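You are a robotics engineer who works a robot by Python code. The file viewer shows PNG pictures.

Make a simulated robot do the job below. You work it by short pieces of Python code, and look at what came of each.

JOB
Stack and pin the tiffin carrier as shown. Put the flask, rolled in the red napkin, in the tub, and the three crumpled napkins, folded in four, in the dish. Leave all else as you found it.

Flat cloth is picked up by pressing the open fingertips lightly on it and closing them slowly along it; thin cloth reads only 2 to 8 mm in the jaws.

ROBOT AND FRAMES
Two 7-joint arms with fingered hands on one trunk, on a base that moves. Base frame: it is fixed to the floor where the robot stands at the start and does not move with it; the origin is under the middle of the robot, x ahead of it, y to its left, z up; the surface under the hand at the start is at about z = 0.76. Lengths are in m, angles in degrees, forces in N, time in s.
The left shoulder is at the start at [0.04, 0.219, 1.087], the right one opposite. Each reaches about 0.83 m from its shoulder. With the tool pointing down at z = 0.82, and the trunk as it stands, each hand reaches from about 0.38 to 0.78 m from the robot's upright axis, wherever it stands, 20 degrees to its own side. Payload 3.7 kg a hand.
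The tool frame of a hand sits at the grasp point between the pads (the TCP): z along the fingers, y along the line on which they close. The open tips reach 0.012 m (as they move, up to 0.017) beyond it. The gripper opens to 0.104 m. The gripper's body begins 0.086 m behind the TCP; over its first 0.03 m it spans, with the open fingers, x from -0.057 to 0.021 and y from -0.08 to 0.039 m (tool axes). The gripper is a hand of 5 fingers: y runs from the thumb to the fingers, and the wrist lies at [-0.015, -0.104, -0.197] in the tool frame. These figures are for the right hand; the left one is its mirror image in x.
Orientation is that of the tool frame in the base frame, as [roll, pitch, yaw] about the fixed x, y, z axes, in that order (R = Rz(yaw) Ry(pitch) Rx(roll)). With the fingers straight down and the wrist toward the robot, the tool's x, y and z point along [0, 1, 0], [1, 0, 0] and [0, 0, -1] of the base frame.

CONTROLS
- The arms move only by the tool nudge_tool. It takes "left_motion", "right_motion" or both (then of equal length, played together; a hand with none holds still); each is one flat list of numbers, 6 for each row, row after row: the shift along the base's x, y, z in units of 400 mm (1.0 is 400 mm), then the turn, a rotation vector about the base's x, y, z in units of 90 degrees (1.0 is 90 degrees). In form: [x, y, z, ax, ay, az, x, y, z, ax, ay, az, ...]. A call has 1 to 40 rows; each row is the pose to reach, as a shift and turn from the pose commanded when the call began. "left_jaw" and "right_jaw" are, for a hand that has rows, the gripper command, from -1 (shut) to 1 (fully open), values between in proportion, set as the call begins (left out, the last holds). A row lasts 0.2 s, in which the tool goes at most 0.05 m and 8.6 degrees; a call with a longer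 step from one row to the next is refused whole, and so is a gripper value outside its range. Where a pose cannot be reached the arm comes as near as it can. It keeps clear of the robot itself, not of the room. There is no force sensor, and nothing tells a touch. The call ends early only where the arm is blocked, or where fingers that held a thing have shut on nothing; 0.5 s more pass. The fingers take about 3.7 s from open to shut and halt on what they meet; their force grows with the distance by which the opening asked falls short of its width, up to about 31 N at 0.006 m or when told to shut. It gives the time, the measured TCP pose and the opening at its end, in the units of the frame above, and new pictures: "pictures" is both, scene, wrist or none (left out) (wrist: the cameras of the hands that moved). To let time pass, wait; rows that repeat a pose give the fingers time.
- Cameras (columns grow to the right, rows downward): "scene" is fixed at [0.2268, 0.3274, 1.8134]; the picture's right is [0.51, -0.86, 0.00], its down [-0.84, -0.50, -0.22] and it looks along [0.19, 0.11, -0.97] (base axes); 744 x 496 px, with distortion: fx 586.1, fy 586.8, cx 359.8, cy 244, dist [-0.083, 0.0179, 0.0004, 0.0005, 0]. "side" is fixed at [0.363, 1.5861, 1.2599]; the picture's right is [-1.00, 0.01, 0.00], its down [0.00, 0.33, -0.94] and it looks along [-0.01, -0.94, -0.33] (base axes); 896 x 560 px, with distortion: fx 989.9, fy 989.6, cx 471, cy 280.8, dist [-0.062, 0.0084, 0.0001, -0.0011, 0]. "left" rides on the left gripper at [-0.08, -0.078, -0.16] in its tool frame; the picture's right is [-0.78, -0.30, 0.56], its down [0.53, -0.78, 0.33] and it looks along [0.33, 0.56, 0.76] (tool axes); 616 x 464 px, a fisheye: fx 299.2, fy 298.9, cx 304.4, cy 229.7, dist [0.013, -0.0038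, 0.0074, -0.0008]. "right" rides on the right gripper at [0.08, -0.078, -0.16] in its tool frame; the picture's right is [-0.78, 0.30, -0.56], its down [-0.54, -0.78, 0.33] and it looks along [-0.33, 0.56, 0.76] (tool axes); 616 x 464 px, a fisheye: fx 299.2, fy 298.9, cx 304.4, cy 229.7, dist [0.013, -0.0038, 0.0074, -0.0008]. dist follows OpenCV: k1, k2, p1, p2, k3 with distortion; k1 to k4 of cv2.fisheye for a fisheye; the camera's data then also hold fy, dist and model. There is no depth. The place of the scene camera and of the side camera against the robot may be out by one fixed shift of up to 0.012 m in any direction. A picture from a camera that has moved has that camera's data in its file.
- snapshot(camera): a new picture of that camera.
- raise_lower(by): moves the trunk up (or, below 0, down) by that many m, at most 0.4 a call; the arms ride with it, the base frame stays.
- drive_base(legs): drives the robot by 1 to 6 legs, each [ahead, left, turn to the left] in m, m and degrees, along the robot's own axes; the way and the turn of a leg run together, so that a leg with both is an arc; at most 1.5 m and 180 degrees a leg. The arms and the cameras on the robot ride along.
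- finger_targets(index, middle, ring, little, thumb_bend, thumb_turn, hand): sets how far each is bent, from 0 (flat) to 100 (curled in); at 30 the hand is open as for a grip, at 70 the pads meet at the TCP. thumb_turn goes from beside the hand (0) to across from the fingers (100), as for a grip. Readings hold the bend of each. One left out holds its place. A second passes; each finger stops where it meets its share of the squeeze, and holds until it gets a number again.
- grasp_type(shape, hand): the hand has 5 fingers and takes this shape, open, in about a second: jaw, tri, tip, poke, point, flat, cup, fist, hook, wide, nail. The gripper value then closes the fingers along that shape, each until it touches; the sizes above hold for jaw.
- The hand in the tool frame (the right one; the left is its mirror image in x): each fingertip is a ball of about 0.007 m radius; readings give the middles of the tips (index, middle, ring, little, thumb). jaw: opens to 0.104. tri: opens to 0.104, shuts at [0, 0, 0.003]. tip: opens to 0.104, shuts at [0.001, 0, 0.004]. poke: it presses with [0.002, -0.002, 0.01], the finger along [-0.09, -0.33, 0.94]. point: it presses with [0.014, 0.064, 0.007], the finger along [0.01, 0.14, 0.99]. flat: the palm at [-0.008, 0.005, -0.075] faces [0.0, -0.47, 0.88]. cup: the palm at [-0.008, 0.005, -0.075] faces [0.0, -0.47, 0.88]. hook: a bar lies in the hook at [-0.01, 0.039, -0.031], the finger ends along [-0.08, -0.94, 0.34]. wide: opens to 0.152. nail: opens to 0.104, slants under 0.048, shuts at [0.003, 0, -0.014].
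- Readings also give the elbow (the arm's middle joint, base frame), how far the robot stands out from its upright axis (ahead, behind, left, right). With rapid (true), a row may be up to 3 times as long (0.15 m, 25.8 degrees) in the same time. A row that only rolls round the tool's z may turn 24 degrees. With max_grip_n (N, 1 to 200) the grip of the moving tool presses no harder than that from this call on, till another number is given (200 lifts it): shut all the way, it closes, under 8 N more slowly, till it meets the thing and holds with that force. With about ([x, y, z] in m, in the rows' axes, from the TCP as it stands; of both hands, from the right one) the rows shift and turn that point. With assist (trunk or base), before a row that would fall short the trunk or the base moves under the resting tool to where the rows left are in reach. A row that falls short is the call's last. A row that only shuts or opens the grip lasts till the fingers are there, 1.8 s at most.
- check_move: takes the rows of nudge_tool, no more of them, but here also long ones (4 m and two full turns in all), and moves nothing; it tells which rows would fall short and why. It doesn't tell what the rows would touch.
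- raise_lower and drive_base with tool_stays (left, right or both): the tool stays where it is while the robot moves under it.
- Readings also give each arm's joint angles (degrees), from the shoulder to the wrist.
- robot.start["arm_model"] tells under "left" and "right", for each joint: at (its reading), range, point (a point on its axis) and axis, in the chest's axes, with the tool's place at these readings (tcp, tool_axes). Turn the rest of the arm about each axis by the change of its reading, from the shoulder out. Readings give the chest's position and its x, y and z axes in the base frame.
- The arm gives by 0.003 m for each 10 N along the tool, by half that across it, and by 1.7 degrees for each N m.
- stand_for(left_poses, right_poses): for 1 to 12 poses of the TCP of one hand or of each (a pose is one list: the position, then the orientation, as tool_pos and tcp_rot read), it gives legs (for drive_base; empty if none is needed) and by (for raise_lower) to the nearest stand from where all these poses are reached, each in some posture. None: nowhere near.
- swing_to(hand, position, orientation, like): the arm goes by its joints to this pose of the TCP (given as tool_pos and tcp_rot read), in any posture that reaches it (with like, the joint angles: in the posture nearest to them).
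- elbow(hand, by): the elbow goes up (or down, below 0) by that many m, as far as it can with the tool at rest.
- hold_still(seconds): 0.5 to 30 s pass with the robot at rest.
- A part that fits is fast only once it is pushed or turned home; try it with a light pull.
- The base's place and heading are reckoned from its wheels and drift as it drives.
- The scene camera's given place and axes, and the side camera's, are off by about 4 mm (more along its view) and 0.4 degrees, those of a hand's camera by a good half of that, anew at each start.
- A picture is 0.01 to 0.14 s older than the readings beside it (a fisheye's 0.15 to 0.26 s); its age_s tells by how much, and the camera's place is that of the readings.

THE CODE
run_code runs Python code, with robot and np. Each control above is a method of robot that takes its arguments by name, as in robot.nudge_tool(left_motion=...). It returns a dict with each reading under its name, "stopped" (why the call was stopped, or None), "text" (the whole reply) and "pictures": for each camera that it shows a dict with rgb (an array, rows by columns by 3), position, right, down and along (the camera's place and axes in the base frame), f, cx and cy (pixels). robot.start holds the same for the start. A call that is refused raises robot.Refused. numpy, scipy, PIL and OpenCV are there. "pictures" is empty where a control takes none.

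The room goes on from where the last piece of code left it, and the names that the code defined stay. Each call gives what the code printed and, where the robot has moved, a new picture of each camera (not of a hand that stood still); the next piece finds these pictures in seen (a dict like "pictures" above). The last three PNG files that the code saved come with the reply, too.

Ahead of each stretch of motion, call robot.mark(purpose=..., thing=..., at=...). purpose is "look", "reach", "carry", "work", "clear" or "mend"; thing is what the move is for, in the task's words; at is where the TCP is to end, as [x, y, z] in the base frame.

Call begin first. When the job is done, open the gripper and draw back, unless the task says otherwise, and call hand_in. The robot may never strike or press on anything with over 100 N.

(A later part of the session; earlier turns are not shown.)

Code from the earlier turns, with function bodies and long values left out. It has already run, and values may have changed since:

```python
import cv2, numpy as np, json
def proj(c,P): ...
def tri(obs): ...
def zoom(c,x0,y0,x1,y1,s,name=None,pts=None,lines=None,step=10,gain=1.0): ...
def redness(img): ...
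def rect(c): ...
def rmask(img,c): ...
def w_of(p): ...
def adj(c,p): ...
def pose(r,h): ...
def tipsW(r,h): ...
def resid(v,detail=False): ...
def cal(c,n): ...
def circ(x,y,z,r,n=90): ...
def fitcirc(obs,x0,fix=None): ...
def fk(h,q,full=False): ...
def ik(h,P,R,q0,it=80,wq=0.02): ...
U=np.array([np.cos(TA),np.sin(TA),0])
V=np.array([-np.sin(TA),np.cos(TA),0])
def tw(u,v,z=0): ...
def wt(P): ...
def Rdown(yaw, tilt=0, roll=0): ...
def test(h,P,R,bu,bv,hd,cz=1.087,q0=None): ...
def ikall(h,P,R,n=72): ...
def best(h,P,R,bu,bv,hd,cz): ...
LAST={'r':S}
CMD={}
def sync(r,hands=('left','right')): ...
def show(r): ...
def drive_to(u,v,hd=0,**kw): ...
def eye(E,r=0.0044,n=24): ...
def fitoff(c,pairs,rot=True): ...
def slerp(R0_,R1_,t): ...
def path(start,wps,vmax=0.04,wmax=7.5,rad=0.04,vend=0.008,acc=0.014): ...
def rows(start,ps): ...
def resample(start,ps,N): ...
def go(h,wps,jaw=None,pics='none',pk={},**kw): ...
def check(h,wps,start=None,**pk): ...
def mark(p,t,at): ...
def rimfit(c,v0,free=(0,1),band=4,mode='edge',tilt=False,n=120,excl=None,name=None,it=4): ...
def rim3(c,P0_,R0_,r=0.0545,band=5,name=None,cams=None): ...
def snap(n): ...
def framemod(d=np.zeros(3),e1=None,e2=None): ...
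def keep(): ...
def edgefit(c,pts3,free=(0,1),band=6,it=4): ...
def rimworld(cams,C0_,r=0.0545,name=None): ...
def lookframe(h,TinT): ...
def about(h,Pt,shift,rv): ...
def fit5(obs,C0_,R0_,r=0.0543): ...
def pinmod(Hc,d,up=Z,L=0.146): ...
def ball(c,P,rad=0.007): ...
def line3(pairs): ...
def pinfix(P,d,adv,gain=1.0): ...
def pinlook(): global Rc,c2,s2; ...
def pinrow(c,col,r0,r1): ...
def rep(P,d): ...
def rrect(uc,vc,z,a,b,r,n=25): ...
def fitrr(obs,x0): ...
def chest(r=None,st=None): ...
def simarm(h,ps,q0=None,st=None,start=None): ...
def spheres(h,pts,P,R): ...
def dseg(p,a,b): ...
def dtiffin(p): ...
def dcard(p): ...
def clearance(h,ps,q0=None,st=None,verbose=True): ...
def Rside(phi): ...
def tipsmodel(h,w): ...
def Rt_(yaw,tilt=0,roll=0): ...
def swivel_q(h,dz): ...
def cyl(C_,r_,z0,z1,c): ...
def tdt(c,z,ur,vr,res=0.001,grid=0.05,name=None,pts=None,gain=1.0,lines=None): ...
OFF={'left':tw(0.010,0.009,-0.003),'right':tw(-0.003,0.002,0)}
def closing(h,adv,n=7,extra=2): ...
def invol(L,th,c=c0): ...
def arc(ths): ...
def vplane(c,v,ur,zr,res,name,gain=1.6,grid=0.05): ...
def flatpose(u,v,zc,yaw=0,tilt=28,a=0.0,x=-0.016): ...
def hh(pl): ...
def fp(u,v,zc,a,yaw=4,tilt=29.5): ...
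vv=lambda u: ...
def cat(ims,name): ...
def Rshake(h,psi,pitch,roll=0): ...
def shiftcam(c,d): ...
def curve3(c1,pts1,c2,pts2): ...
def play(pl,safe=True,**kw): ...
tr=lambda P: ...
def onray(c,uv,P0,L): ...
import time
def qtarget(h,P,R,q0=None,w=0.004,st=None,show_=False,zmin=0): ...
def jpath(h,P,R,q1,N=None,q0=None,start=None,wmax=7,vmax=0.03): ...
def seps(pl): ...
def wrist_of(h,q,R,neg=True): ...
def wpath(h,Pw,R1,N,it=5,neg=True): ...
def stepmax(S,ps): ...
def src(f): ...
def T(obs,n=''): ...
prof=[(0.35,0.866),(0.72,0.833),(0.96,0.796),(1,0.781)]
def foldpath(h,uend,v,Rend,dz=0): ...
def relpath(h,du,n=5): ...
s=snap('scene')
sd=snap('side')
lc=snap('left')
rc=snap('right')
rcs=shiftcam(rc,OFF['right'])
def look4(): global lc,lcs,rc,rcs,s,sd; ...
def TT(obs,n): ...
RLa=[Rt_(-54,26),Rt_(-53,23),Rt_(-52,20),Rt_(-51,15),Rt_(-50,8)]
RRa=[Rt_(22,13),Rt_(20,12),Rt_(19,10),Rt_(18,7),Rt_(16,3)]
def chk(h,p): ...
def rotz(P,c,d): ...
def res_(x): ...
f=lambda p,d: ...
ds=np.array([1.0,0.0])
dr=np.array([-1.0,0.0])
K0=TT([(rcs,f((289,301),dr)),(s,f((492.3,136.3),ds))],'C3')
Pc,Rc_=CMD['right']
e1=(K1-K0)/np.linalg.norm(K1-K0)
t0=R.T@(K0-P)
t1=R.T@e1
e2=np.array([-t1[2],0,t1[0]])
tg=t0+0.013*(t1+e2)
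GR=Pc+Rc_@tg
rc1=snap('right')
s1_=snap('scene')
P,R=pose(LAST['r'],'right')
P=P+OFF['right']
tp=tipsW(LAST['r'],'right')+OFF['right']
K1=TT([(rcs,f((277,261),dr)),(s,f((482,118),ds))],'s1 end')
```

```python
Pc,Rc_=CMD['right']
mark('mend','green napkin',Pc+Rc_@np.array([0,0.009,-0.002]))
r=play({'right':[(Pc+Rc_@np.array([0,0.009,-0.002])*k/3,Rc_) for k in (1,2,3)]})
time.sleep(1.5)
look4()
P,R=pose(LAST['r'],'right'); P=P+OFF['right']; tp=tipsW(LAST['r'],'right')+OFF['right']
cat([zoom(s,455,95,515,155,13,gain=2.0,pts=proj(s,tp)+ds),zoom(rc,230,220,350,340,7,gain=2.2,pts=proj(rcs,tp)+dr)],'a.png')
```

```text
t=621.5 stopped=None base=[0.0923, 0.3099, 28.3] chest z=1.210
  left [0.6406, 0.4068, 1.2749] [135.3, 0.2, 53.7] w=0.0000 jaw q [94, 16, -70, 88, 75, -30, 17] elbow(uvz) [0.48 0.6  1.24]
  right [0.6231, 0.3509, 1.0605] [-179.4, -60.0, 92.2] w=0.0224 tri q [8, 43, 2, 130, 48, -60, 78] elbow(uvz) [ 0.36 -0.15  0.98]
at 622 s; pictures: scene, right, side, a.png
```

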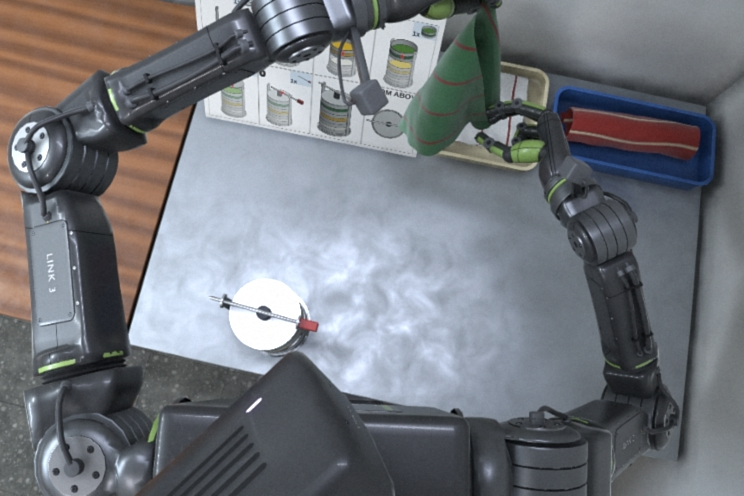

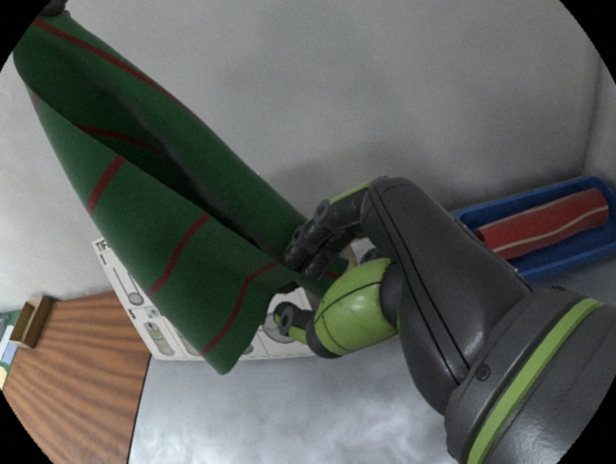

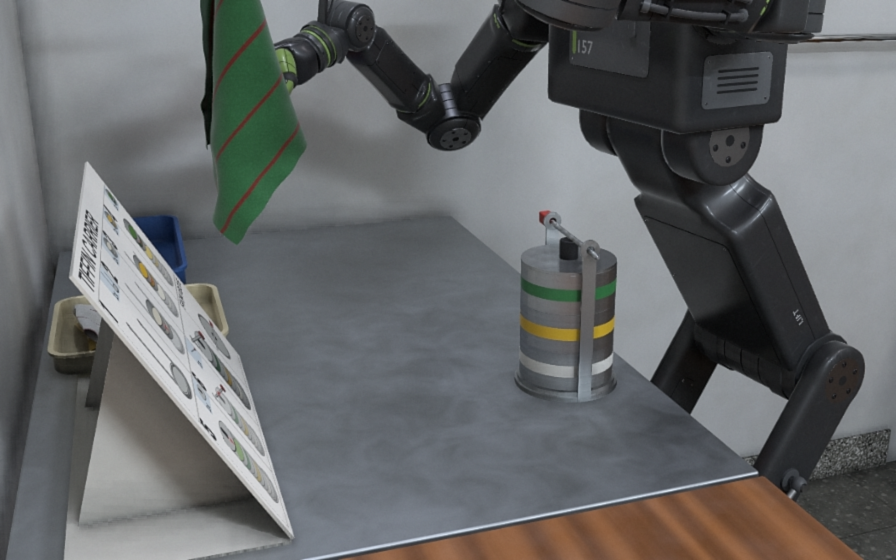

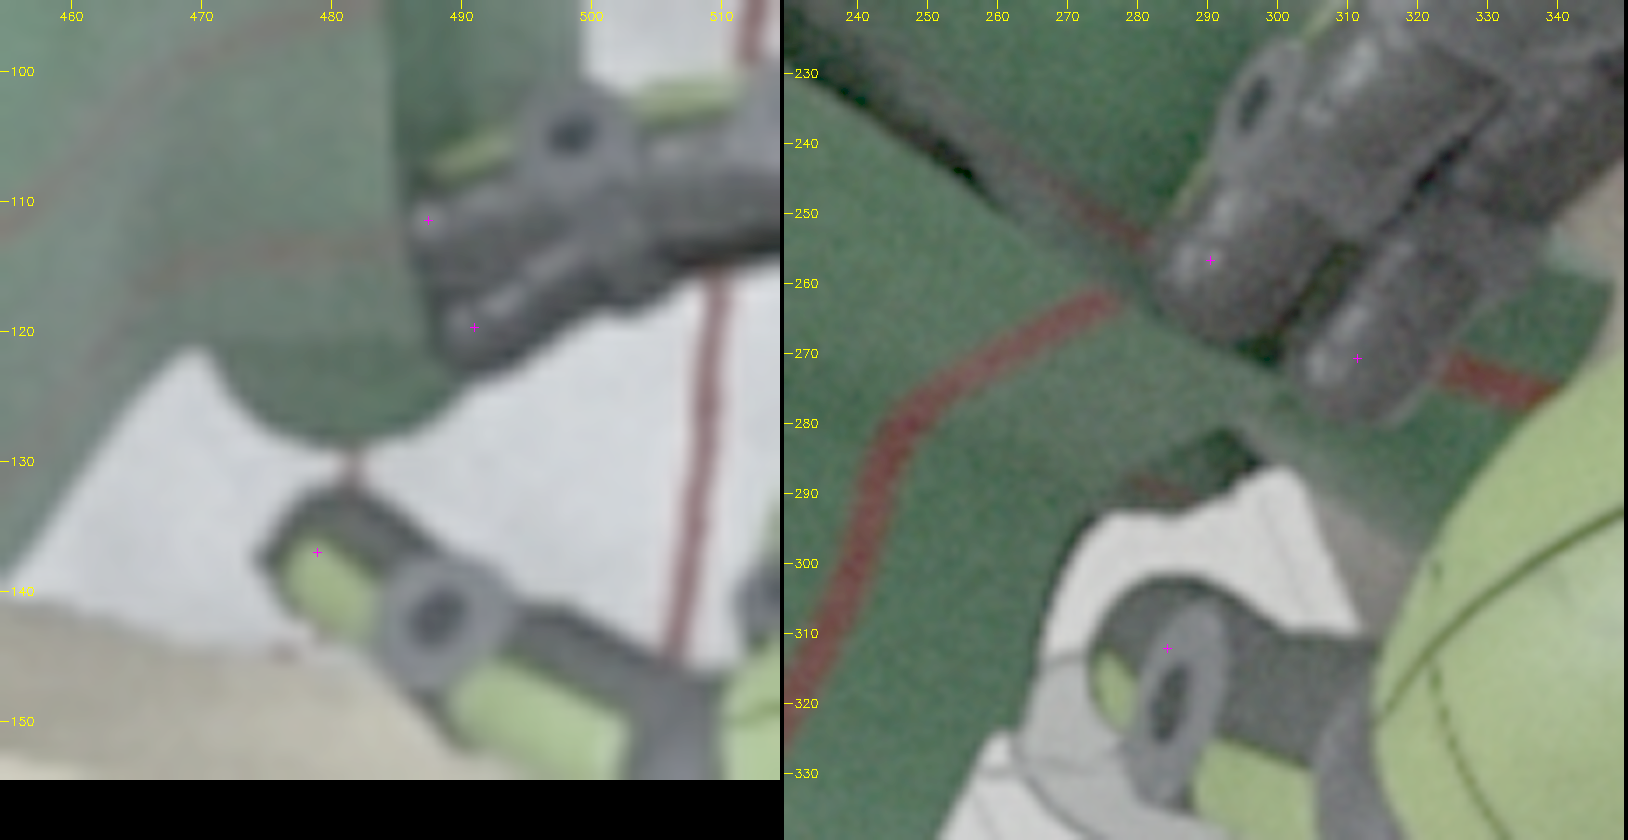

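```python
Pc,Rc_=CMD['right']
mark('mend','green napkin',Pc+Rc_@np.array([0,-0.004,-0.026]))
r=go('right',[(Pc+Rc_@np.array([0,-0.004,-0.026]),Rc_)],pk=dict(vmax=0.005,vend=0.003),jaw=0.031/0.052-1)
r=robot.hold_still(seconds=5); LAST['r']=r
ims=[]
for k in range(3):
    look4(); ims.append((rc,s)); time.sleep(0.3)
P,R=pose(LAST['r'],'right'); P=P+OFF['right']; tp=tipsW(LAST['r'],'right')+OFF['right']
cat([zoom(c[1],465,100,515,155,12,gain=2.0,pts=proj(s,tp)+ds) for c in ims],'a.png')
cat([zoom(c[0],235,240,325,335,7,gain=2.2,pts=proj(rcs,tp)+dr) for c in ims],'b.png')
```

```text
t=623.7 stopped=None base=[0.0923, 0.3099, 28.3] chest z=1.210
  left [0.6405, 0.4067, 1.2749] [135.3, 0.2, 53.7] w=0.0000 jaw q [94, 16, -70, 88, 75, -30, 17] elbow(uvz) [0.48 0.6  1.24]
  right [0.6204, 0.3284, 1.0735] [-179.4, -60.0, 92.2] w=0.0315 tri q [5, 46, 8, 131, 53, -61, 77] elbow(uvz) [ 0.34 -0.17  1.  ]
at 629 s; pictures: scene, right, side, a.png, b.png
```

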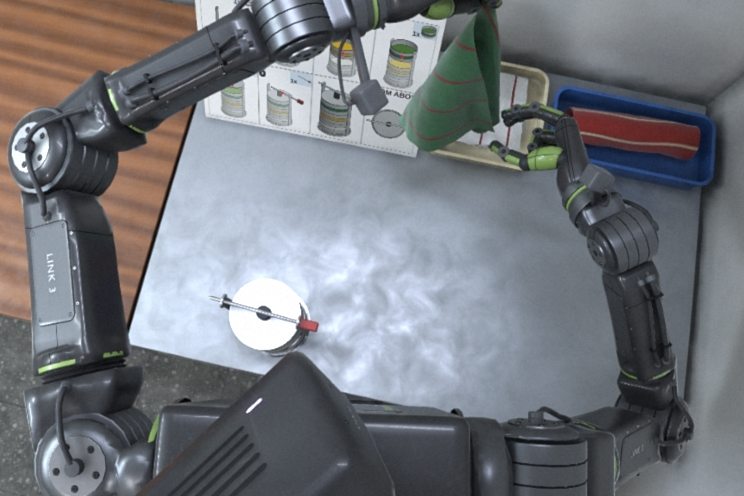

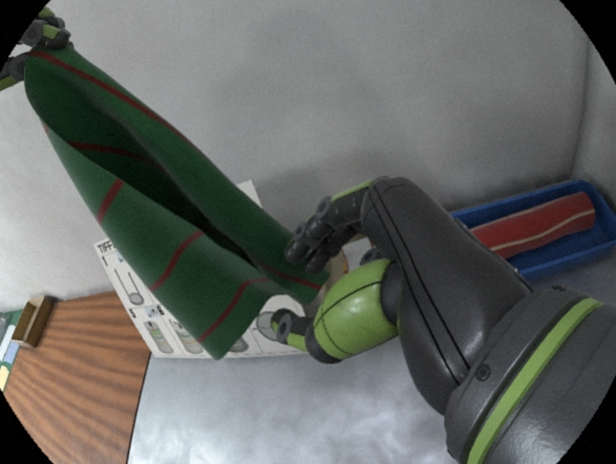

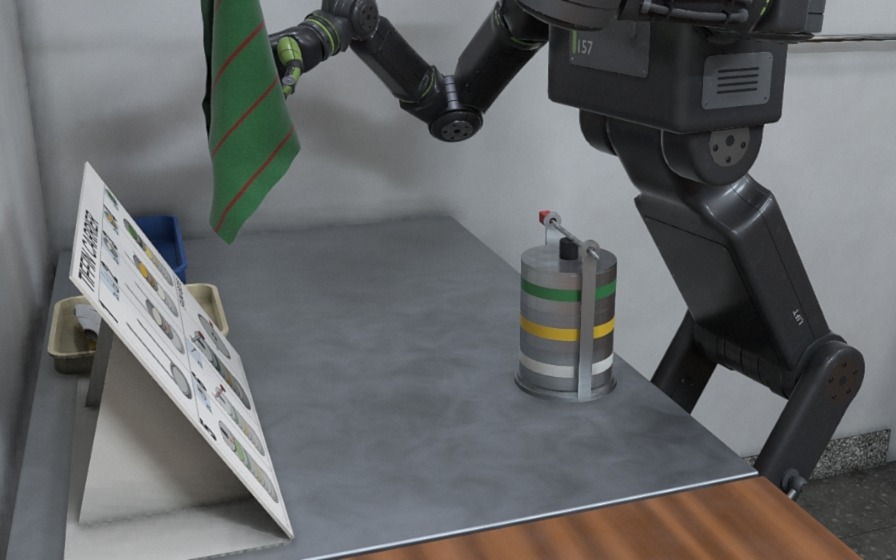

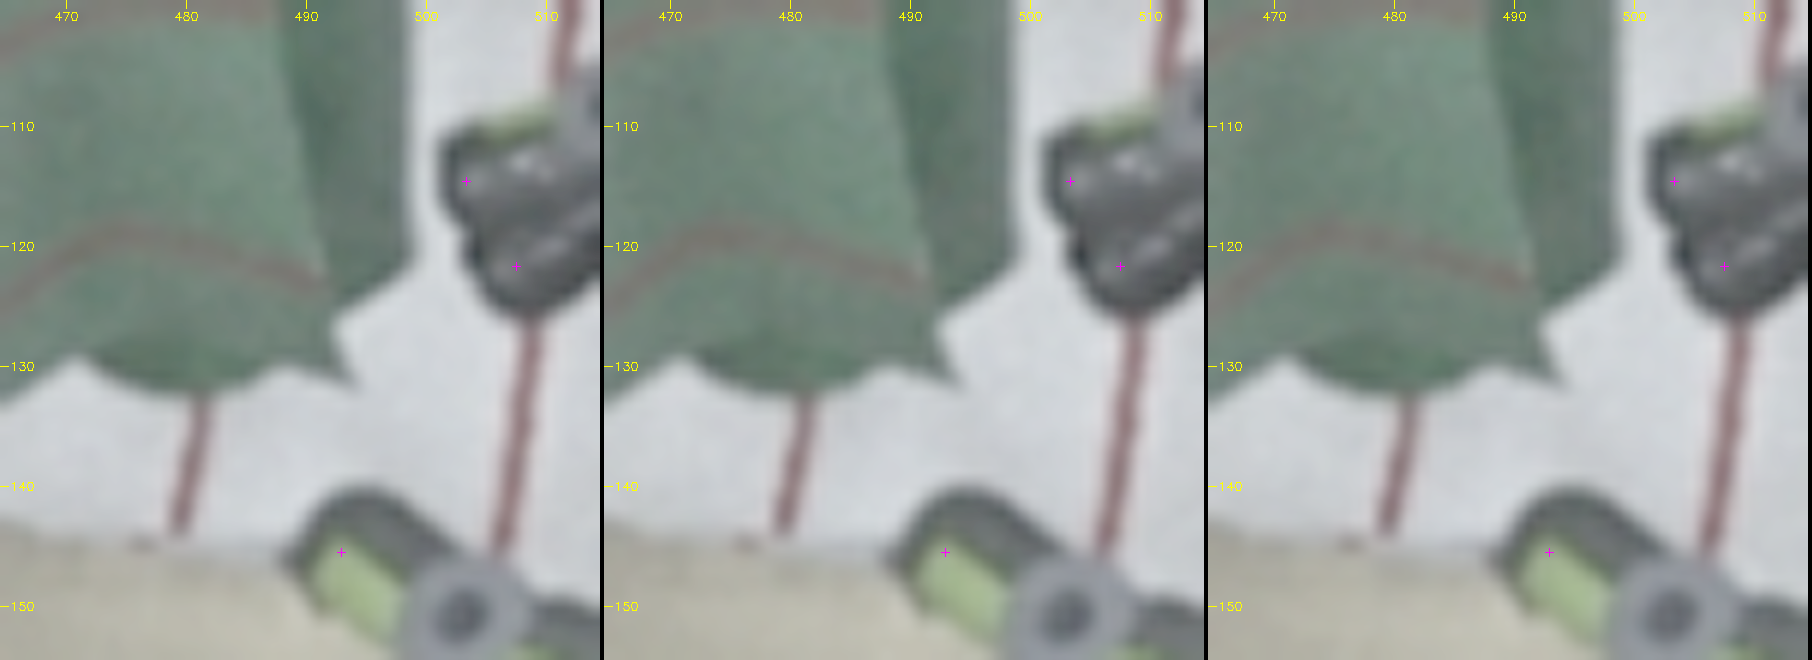

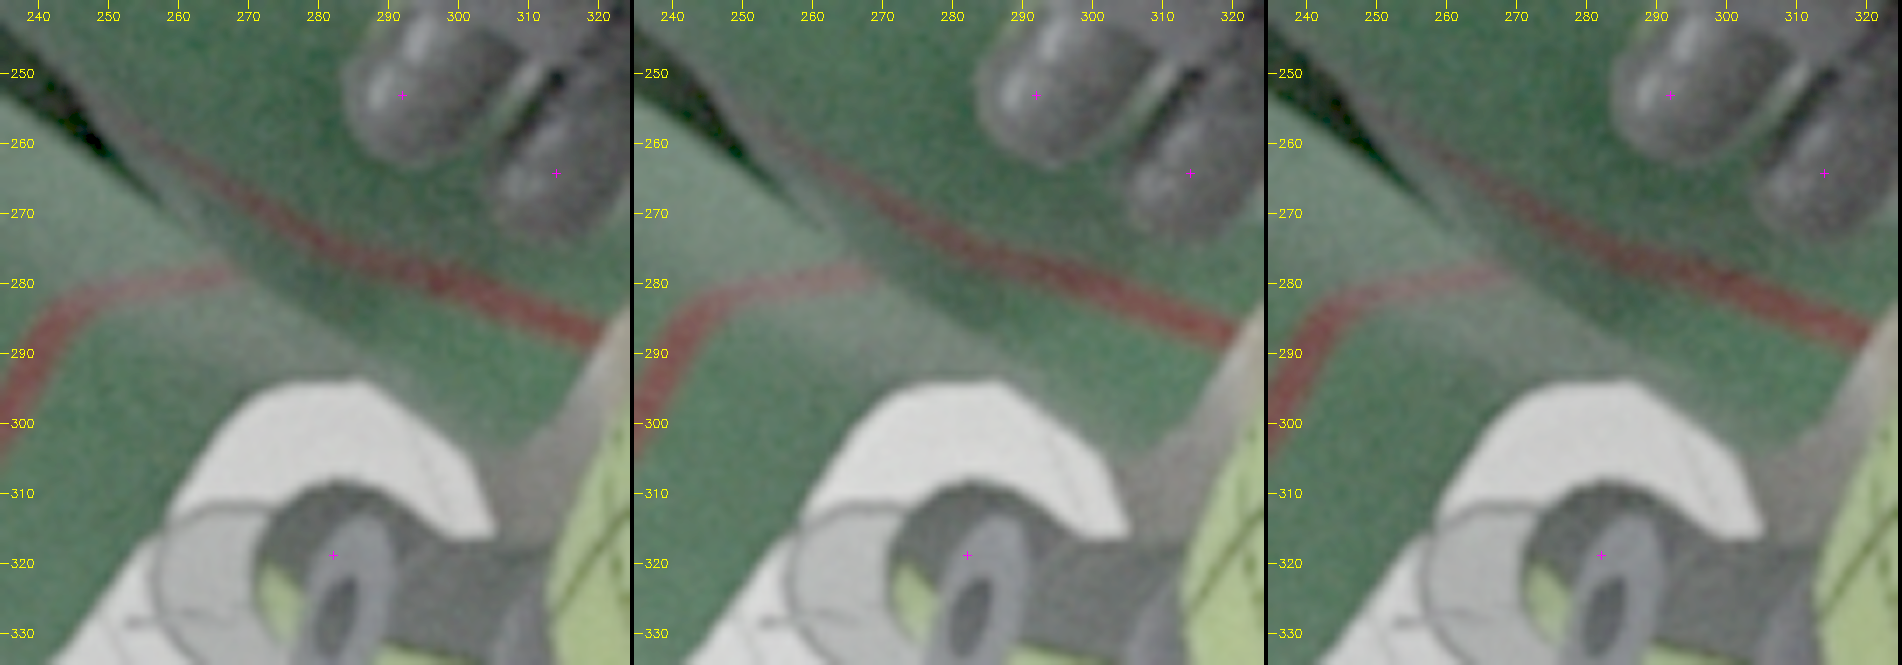

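```python
ds=np.array([2.5,-0.3]); dr=np.array([-0.3,0.0])
K0=TT([(rcs,f((293,295.5),dr)),(s,f((494.5,132),ds))],'C3')
K1=TT([(rcs,f((269,278),dr)),(s,f((491.5,123.5),ds))],'s1 end')
K4=TT([(rcs,f((247,283),dr)),(s,f((476,119),ds))],'s1 valley')
K5=TT([(rcs,f((268,298),dr)),(s,f((471,129.5),ds))],'edge valley')
print(LAST['r']['right_fingertips'])
```

```text
C3 [0.6911 0.1249 1.0587] [[0.0, -1.0], [-0.2, 0.5]]
    tool [-0.0076 -0.0001  0.0164]
s1 end [0.6939 0.1335 1.079 ] [[-0.0, 0.3], [0.1, -0.2]]
    tool [0.0145 0.0002 0.0141]
s1 valley [0.698  0.1552 1.0736] [[0.1, -0.7], [-0.2, 0.3]]
    tool [ 0.0208 -0.0017  0.0358]
edge valley [0.6994 0.1555 1.0418] [[-0.1, 3.0], [0.7, -1.6]]
    tool [-0.0064 -0.0003  0.0523]
[[0.009, 0.0213, 0.0048], [-0.0096, 0.023, 0.0041], [-0.0255, -0.0074, -0.0544], [-0.0361, -0.008, -0.0612], [0.0, -0.0242, 0.0029]]
at 629 s; pictures: none, as the robot has not moved
```

```python
Pc,Rc_=CMD['right']; GR=Pc+Rc_@np.array([0.005,0.002,0.027])
mark('reach','green napkin',GR)
r=go('right',[(GR,Rc_)],pk=dict(vmax=0.006,vend=0.003))
look4()
P,R=pose(LAST['r'],'right'); P=P+OFF['right']; tp=tipsW(LAST['r'],'right')+OFF['right']
KK=np.array([K0,K1])
cat([zoom(s,460,95,520,155,13,gain=2.0,pts=proj(s,KK)+ds),zoom(rc,240,220,360,340,7,gain=2.2,pts=proj(rcs,KK)+dr)],'a.png')
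```

```text
t=630.3 stopped=None base=[0.0923, 0.3099, 28.3] chest z=1.210
  left [0.6406, 0.407, 1.2749] [135.3, 0.1, 53.9] w=0.0000 jaw q [94, 16, -70, 88, 75, -30, 17] elbow(uvz) [0.48 0.6  1.24]
  right [0.6211, 0.354, 1.0649] [-179.4, -60.0, 92.2] w=0.0315 tri q [9, 43, 2, 130, 48, -61, 79] elbow(uvz) [ 0.36 -0.15  0.98]
at 631 s; pictures: scene, right, side, a.png
```

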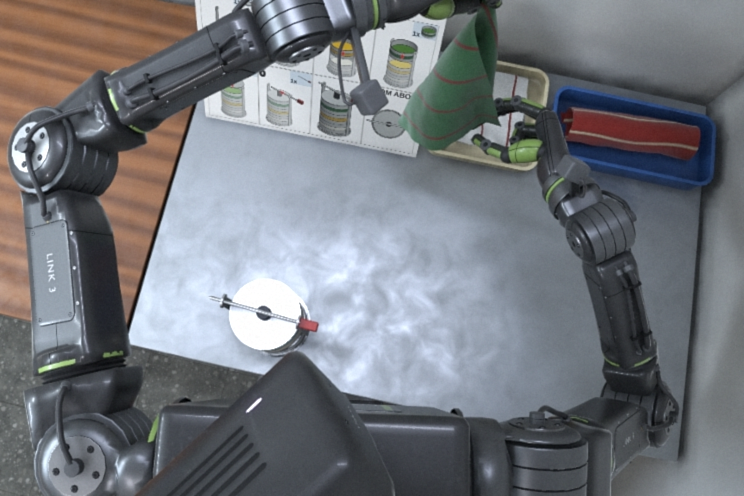

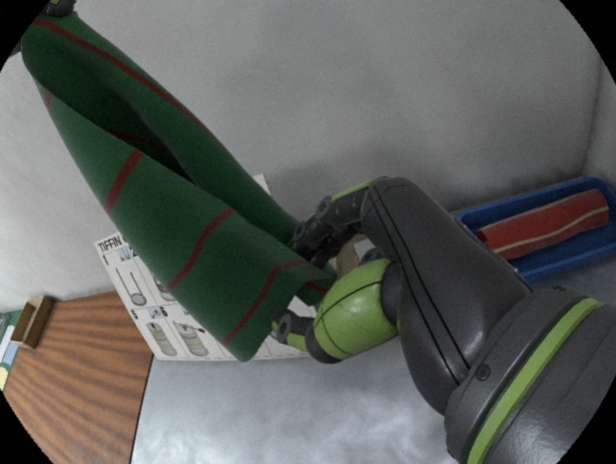

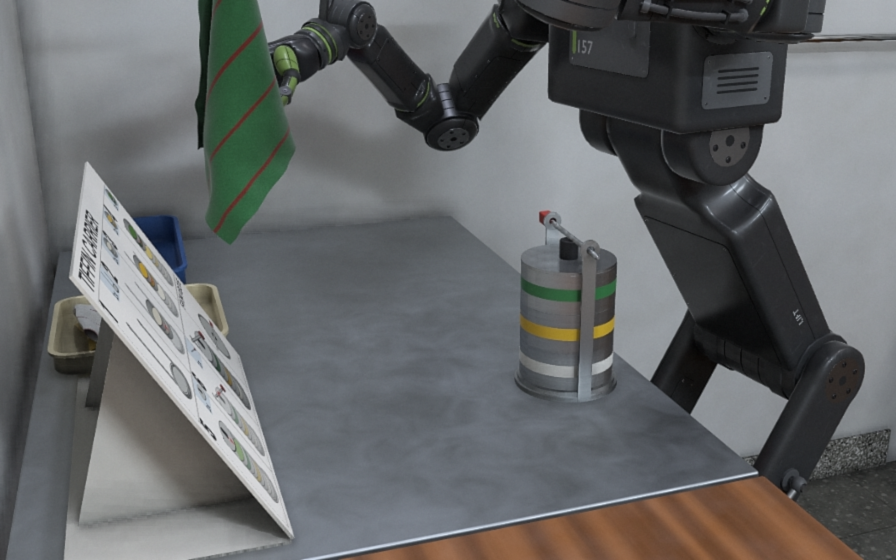

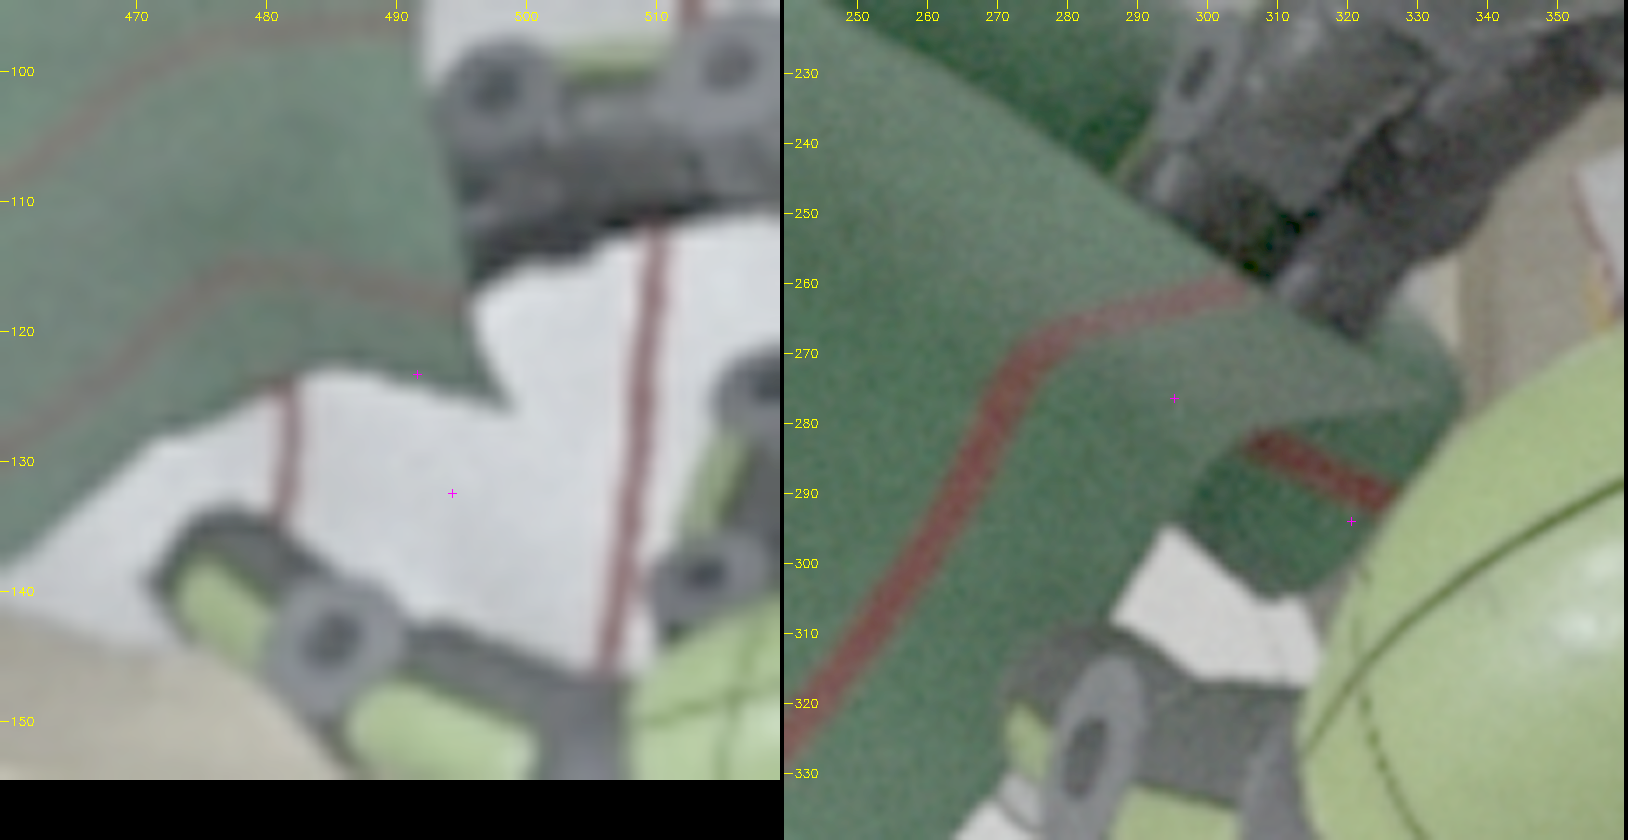

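```python
K0=TT([(rcs,f((332,276.5),dr)),(s,f((499,126),ds))],'C3')
K1=TT([(rcs,f((305,260.5),dr)),(s,f((495.5,118),ds))],'s1 end')
t0=R.T@(K0-P)
if -0.022<t0[2]<-0.006 and -0.022<t0[0]<-0.006:
    Pc,Rc_=CMD['right']
    r=play({'right':[(Pc+Rc_@np.array([0,0.002*min(1,k/3),0]),Rc_) for k in range(1,8)]},jaw={'right':-1},max_grip_n=20)
    look4()
    cat([zoom(s,460,95,520,155,13,gain=2.0),zoom(rc,240,220,360,340,7,gain=2.2)],'a.png')
```

```text
C3 [0.7053 0.1188 1.054 ] [[-0.1, 0.9], [0.2, -0.4]]
    tool [-0.0179  0.0134 -0.0094]
s1 end [0.7049 0.1287 1.0771] [[-0.3, 1.4], [0.4, -0.5]]
    tool [ 0.0068  0.0102 -0.0127]
t=634.4 stopped=None base=[0.0923, 0.3099, 28.3] chest z=1.210
  left [0.6406, 0.4069, 1.2748] [135.3, 0.1, 53.8] w=0.0000 jaw q [94, 16, -70, 88, 75, -30, 17] elbow(uvz) [0.48 0.6  1.24]
  right [0.6233, 0.3551, 1.0637] [-179.4, -60.0, 92.1] w=0.0000 tri q [10, 43, 1, 130, 48, -61, 79] elbow(uvz) [ 0.36 -0.15  0.98]
at 635 s; pictures: scene, right, side, a.png
```

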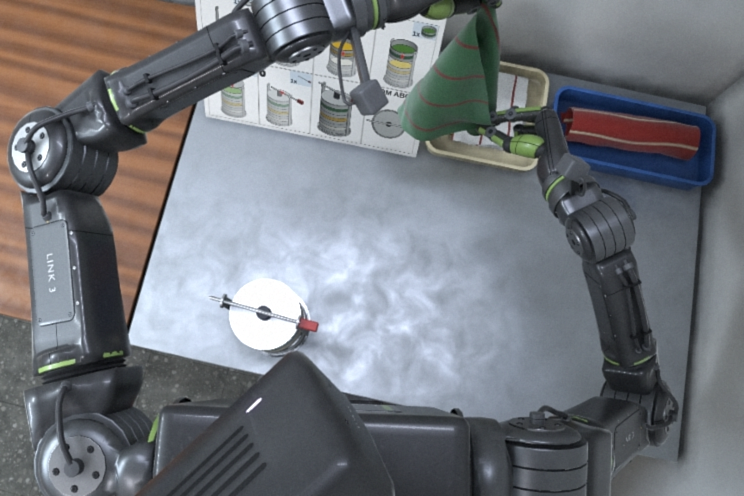

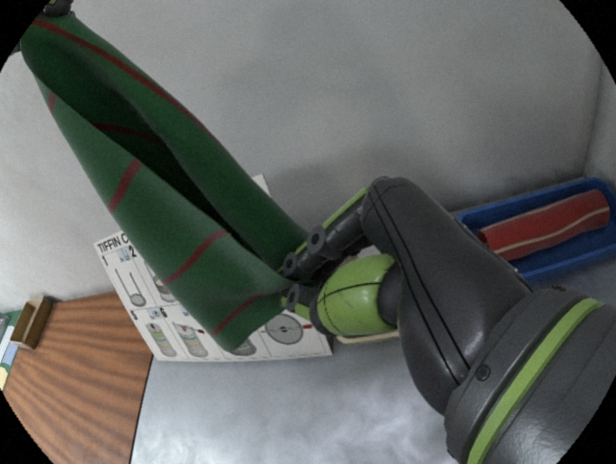

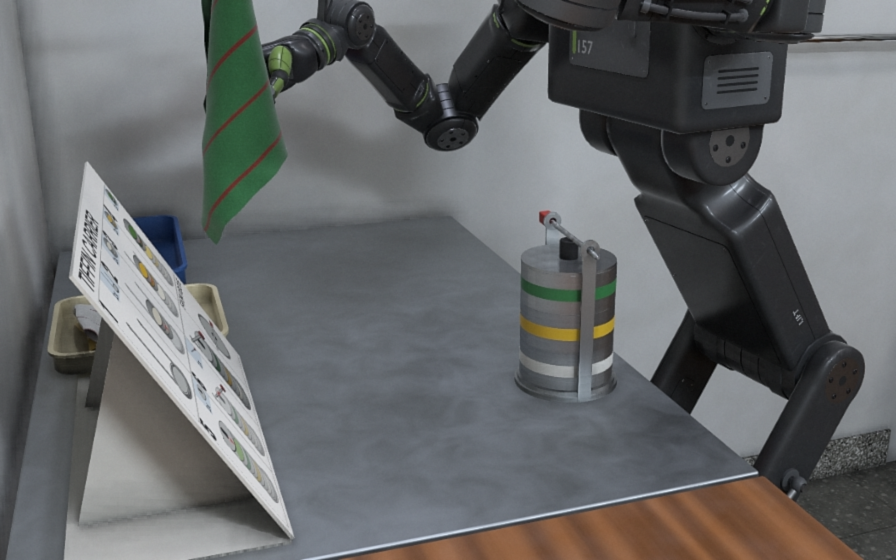

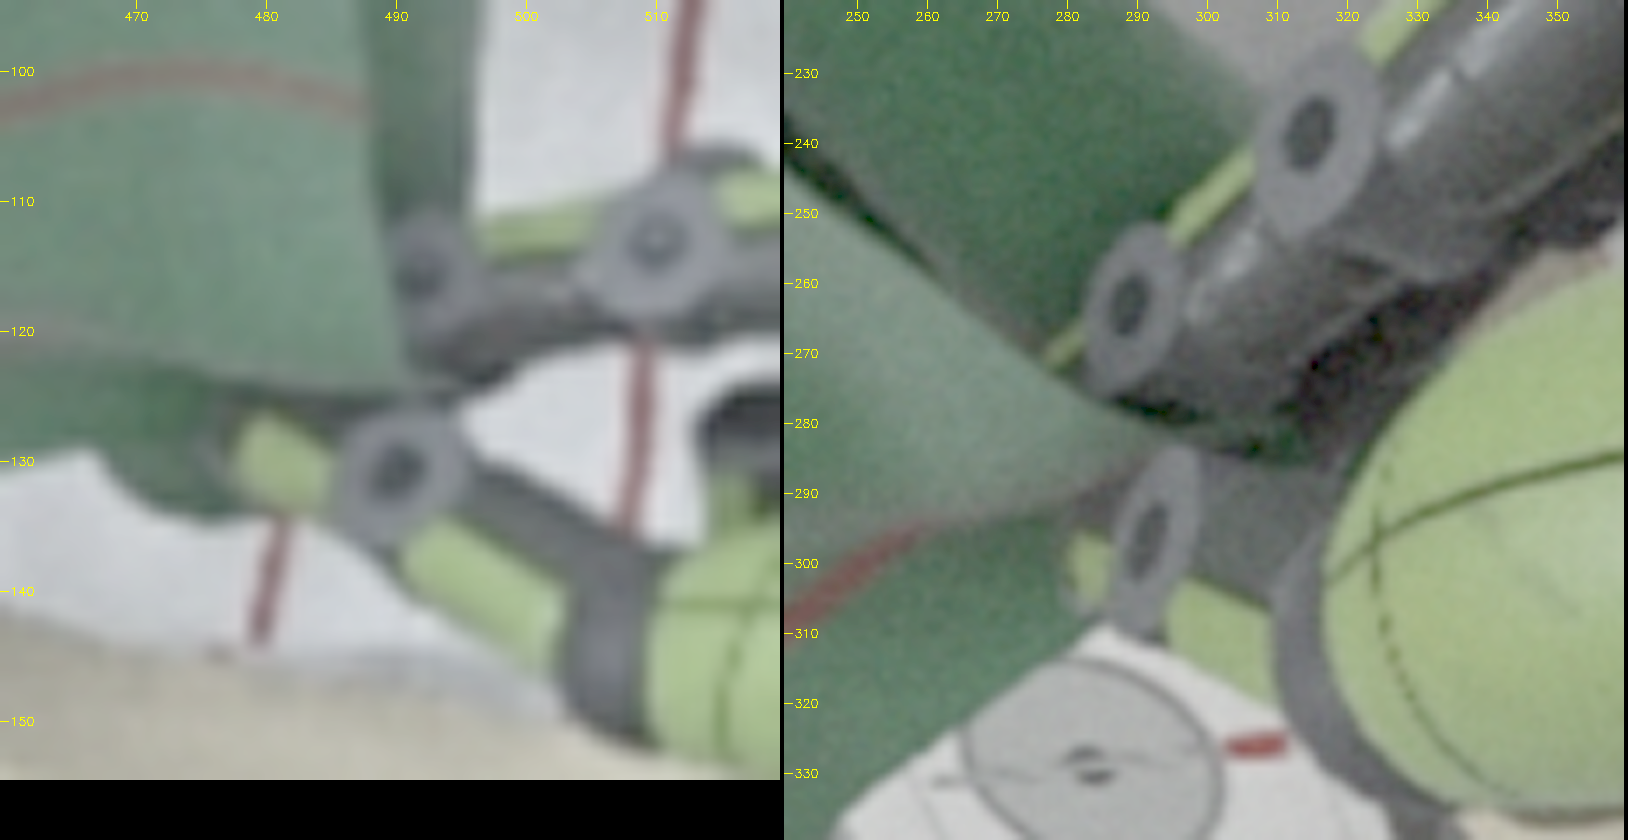

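```python
pl={'left':path(CMD['left'],[(tw(0.715,0.185,1.17),Rt_(-56,38)),(tw(0.685,0.152,1.077),Rt_(-56,30))],vmax=0.014,wmax=4,vend=0.004,acc=0.004),
    'right':path(CMD['right'],[(tw(0.695,0.02,1.075),slerp(CMD['right'][1],Rt_(24,15),0.55)),(tw(0.692,-0.068,1.075),Rt_(24,15))],vmax=0.014,wmax=4,vend=0.004,acc=0.004)}
print(len(pl['left']),len(pl['right']),hh(pl),seps(pl))
for h in pl: clearance(h,pl[h]); print(chk(h,pl[h]))
print(RLa,RRa) if False else None
for nm,L in (('RLa',RLa),('RRa',RRa)):
    for R_ in L:
        y=R_[:,1]; z=R_[:,2]; print(nm,round(np.degrees(np.arctan2(y@V,y@U)),1),round(np.degrees(np.arcsin(y[2])),1),end=' | ')
    print()
print(prof)
```

```text
16 18 (0.119, 'tips', 'tips', 6) [0.207 0.198 0.191 0.186 0.182 0.18  0.179 0.18  0.182 0.184 0.187 0.19  0.194 0.199 0.204 0.211 0.218 0.222]
left clear {'tiffin': (0.177, 'elbow', 15), 'wall': (0.496, 'knuckle', 15), 'card': (0.21, 'knuckle', 15), 'table': (0.329, 'elbow', 15)} ikerr 0.000 end q [79, 14, -80, 98, 54, -35, 29] elbow [0.49 0.59 1.16]
every row is in reach
right clear {'tiffin': (0.334, 'upper', 0), 'wall': (0.038, 'elbow', 16), 'card': (0.236, 'knuckle', 0), 'table': (0.166, 'elbow', 0)} ikerr 0.000 end q [-9, 69, 32, 118, 77, -67, 3] elbow [ 0.32 -0.25  1.1 ]
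every row is in reach
RLa -54.0 26.0 | RLa -53.0 23.0 | RLa -52.0 20.0 | RLa -51.0 15.0 | RLa -50.0 8.0 | 
RRa 22.0 13.0 | RRa 20.0 12.0 | RRa 19.0 10.0 | RRa 18.0 7.0 | RRa 16.0 3.0 | 
[(0.35, 0.866), (0.72, 0.833), (0.96, 0.796), (1, 0.781)]
at 639 s; pictures: scene, side
```

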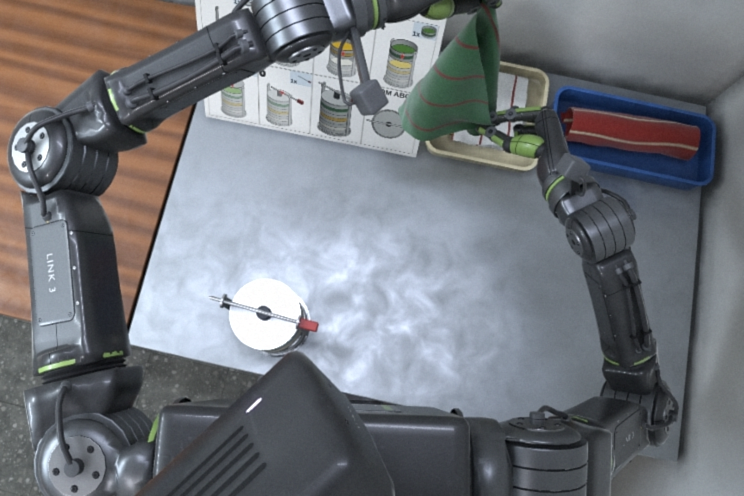

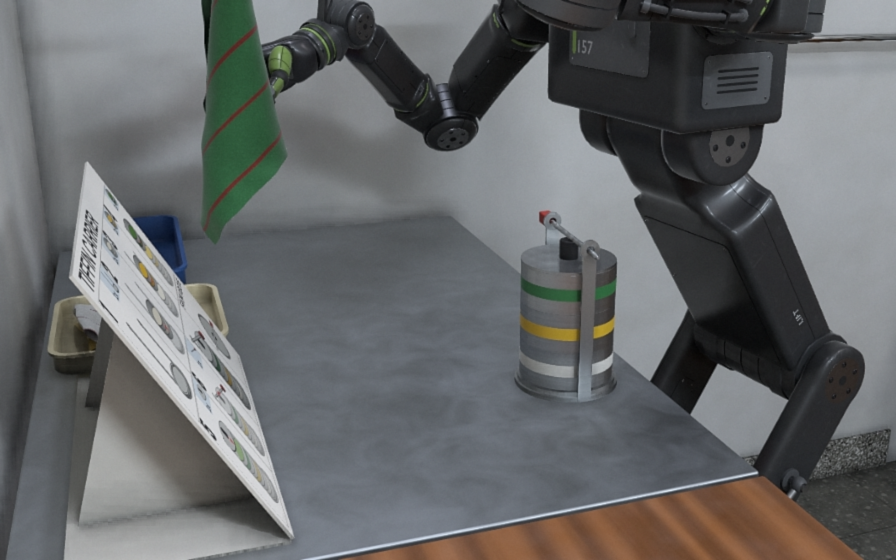

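```python
mark('work','green napkin',tw(0.692,-0.068,1.075))
r=play(pl)
time.sleep(1.0)
look4()
cat([zoom(lc,230,150,600,464,2.6,gain=1.6),zoom(rc,30,150,400,464,2.6,gain=1.6)],'a.png')
cat([zoom(s,440,90,680,260,4,gain=1.6),zoom(sd,190,40,370,330,2.4,gain=1.6)],'b.png')
```

```text
t=643.1 stopped=None base=[0.0923, 0.3099, 28.3] chest z=1.209
  left [0.6037, 0.3594, 1.077] [149.8, -0.1, 52.8] w=0.0000 jaw q [80, 13, -81, 98, 52, -35, 31] elbow(uvz) [0.48 0.59 1.16]
  right [0.6786, 0.1533, 1.0752] [165.2, 0.0, 132.2] w=0.0000 tri q [-9, 68, 32, 118, 77, -67, 3] elbow(uvz) [ 0.32 -0.24  1.1 ]
at 644 s; pictures: scene, right, left, side, a.png, b.png
```

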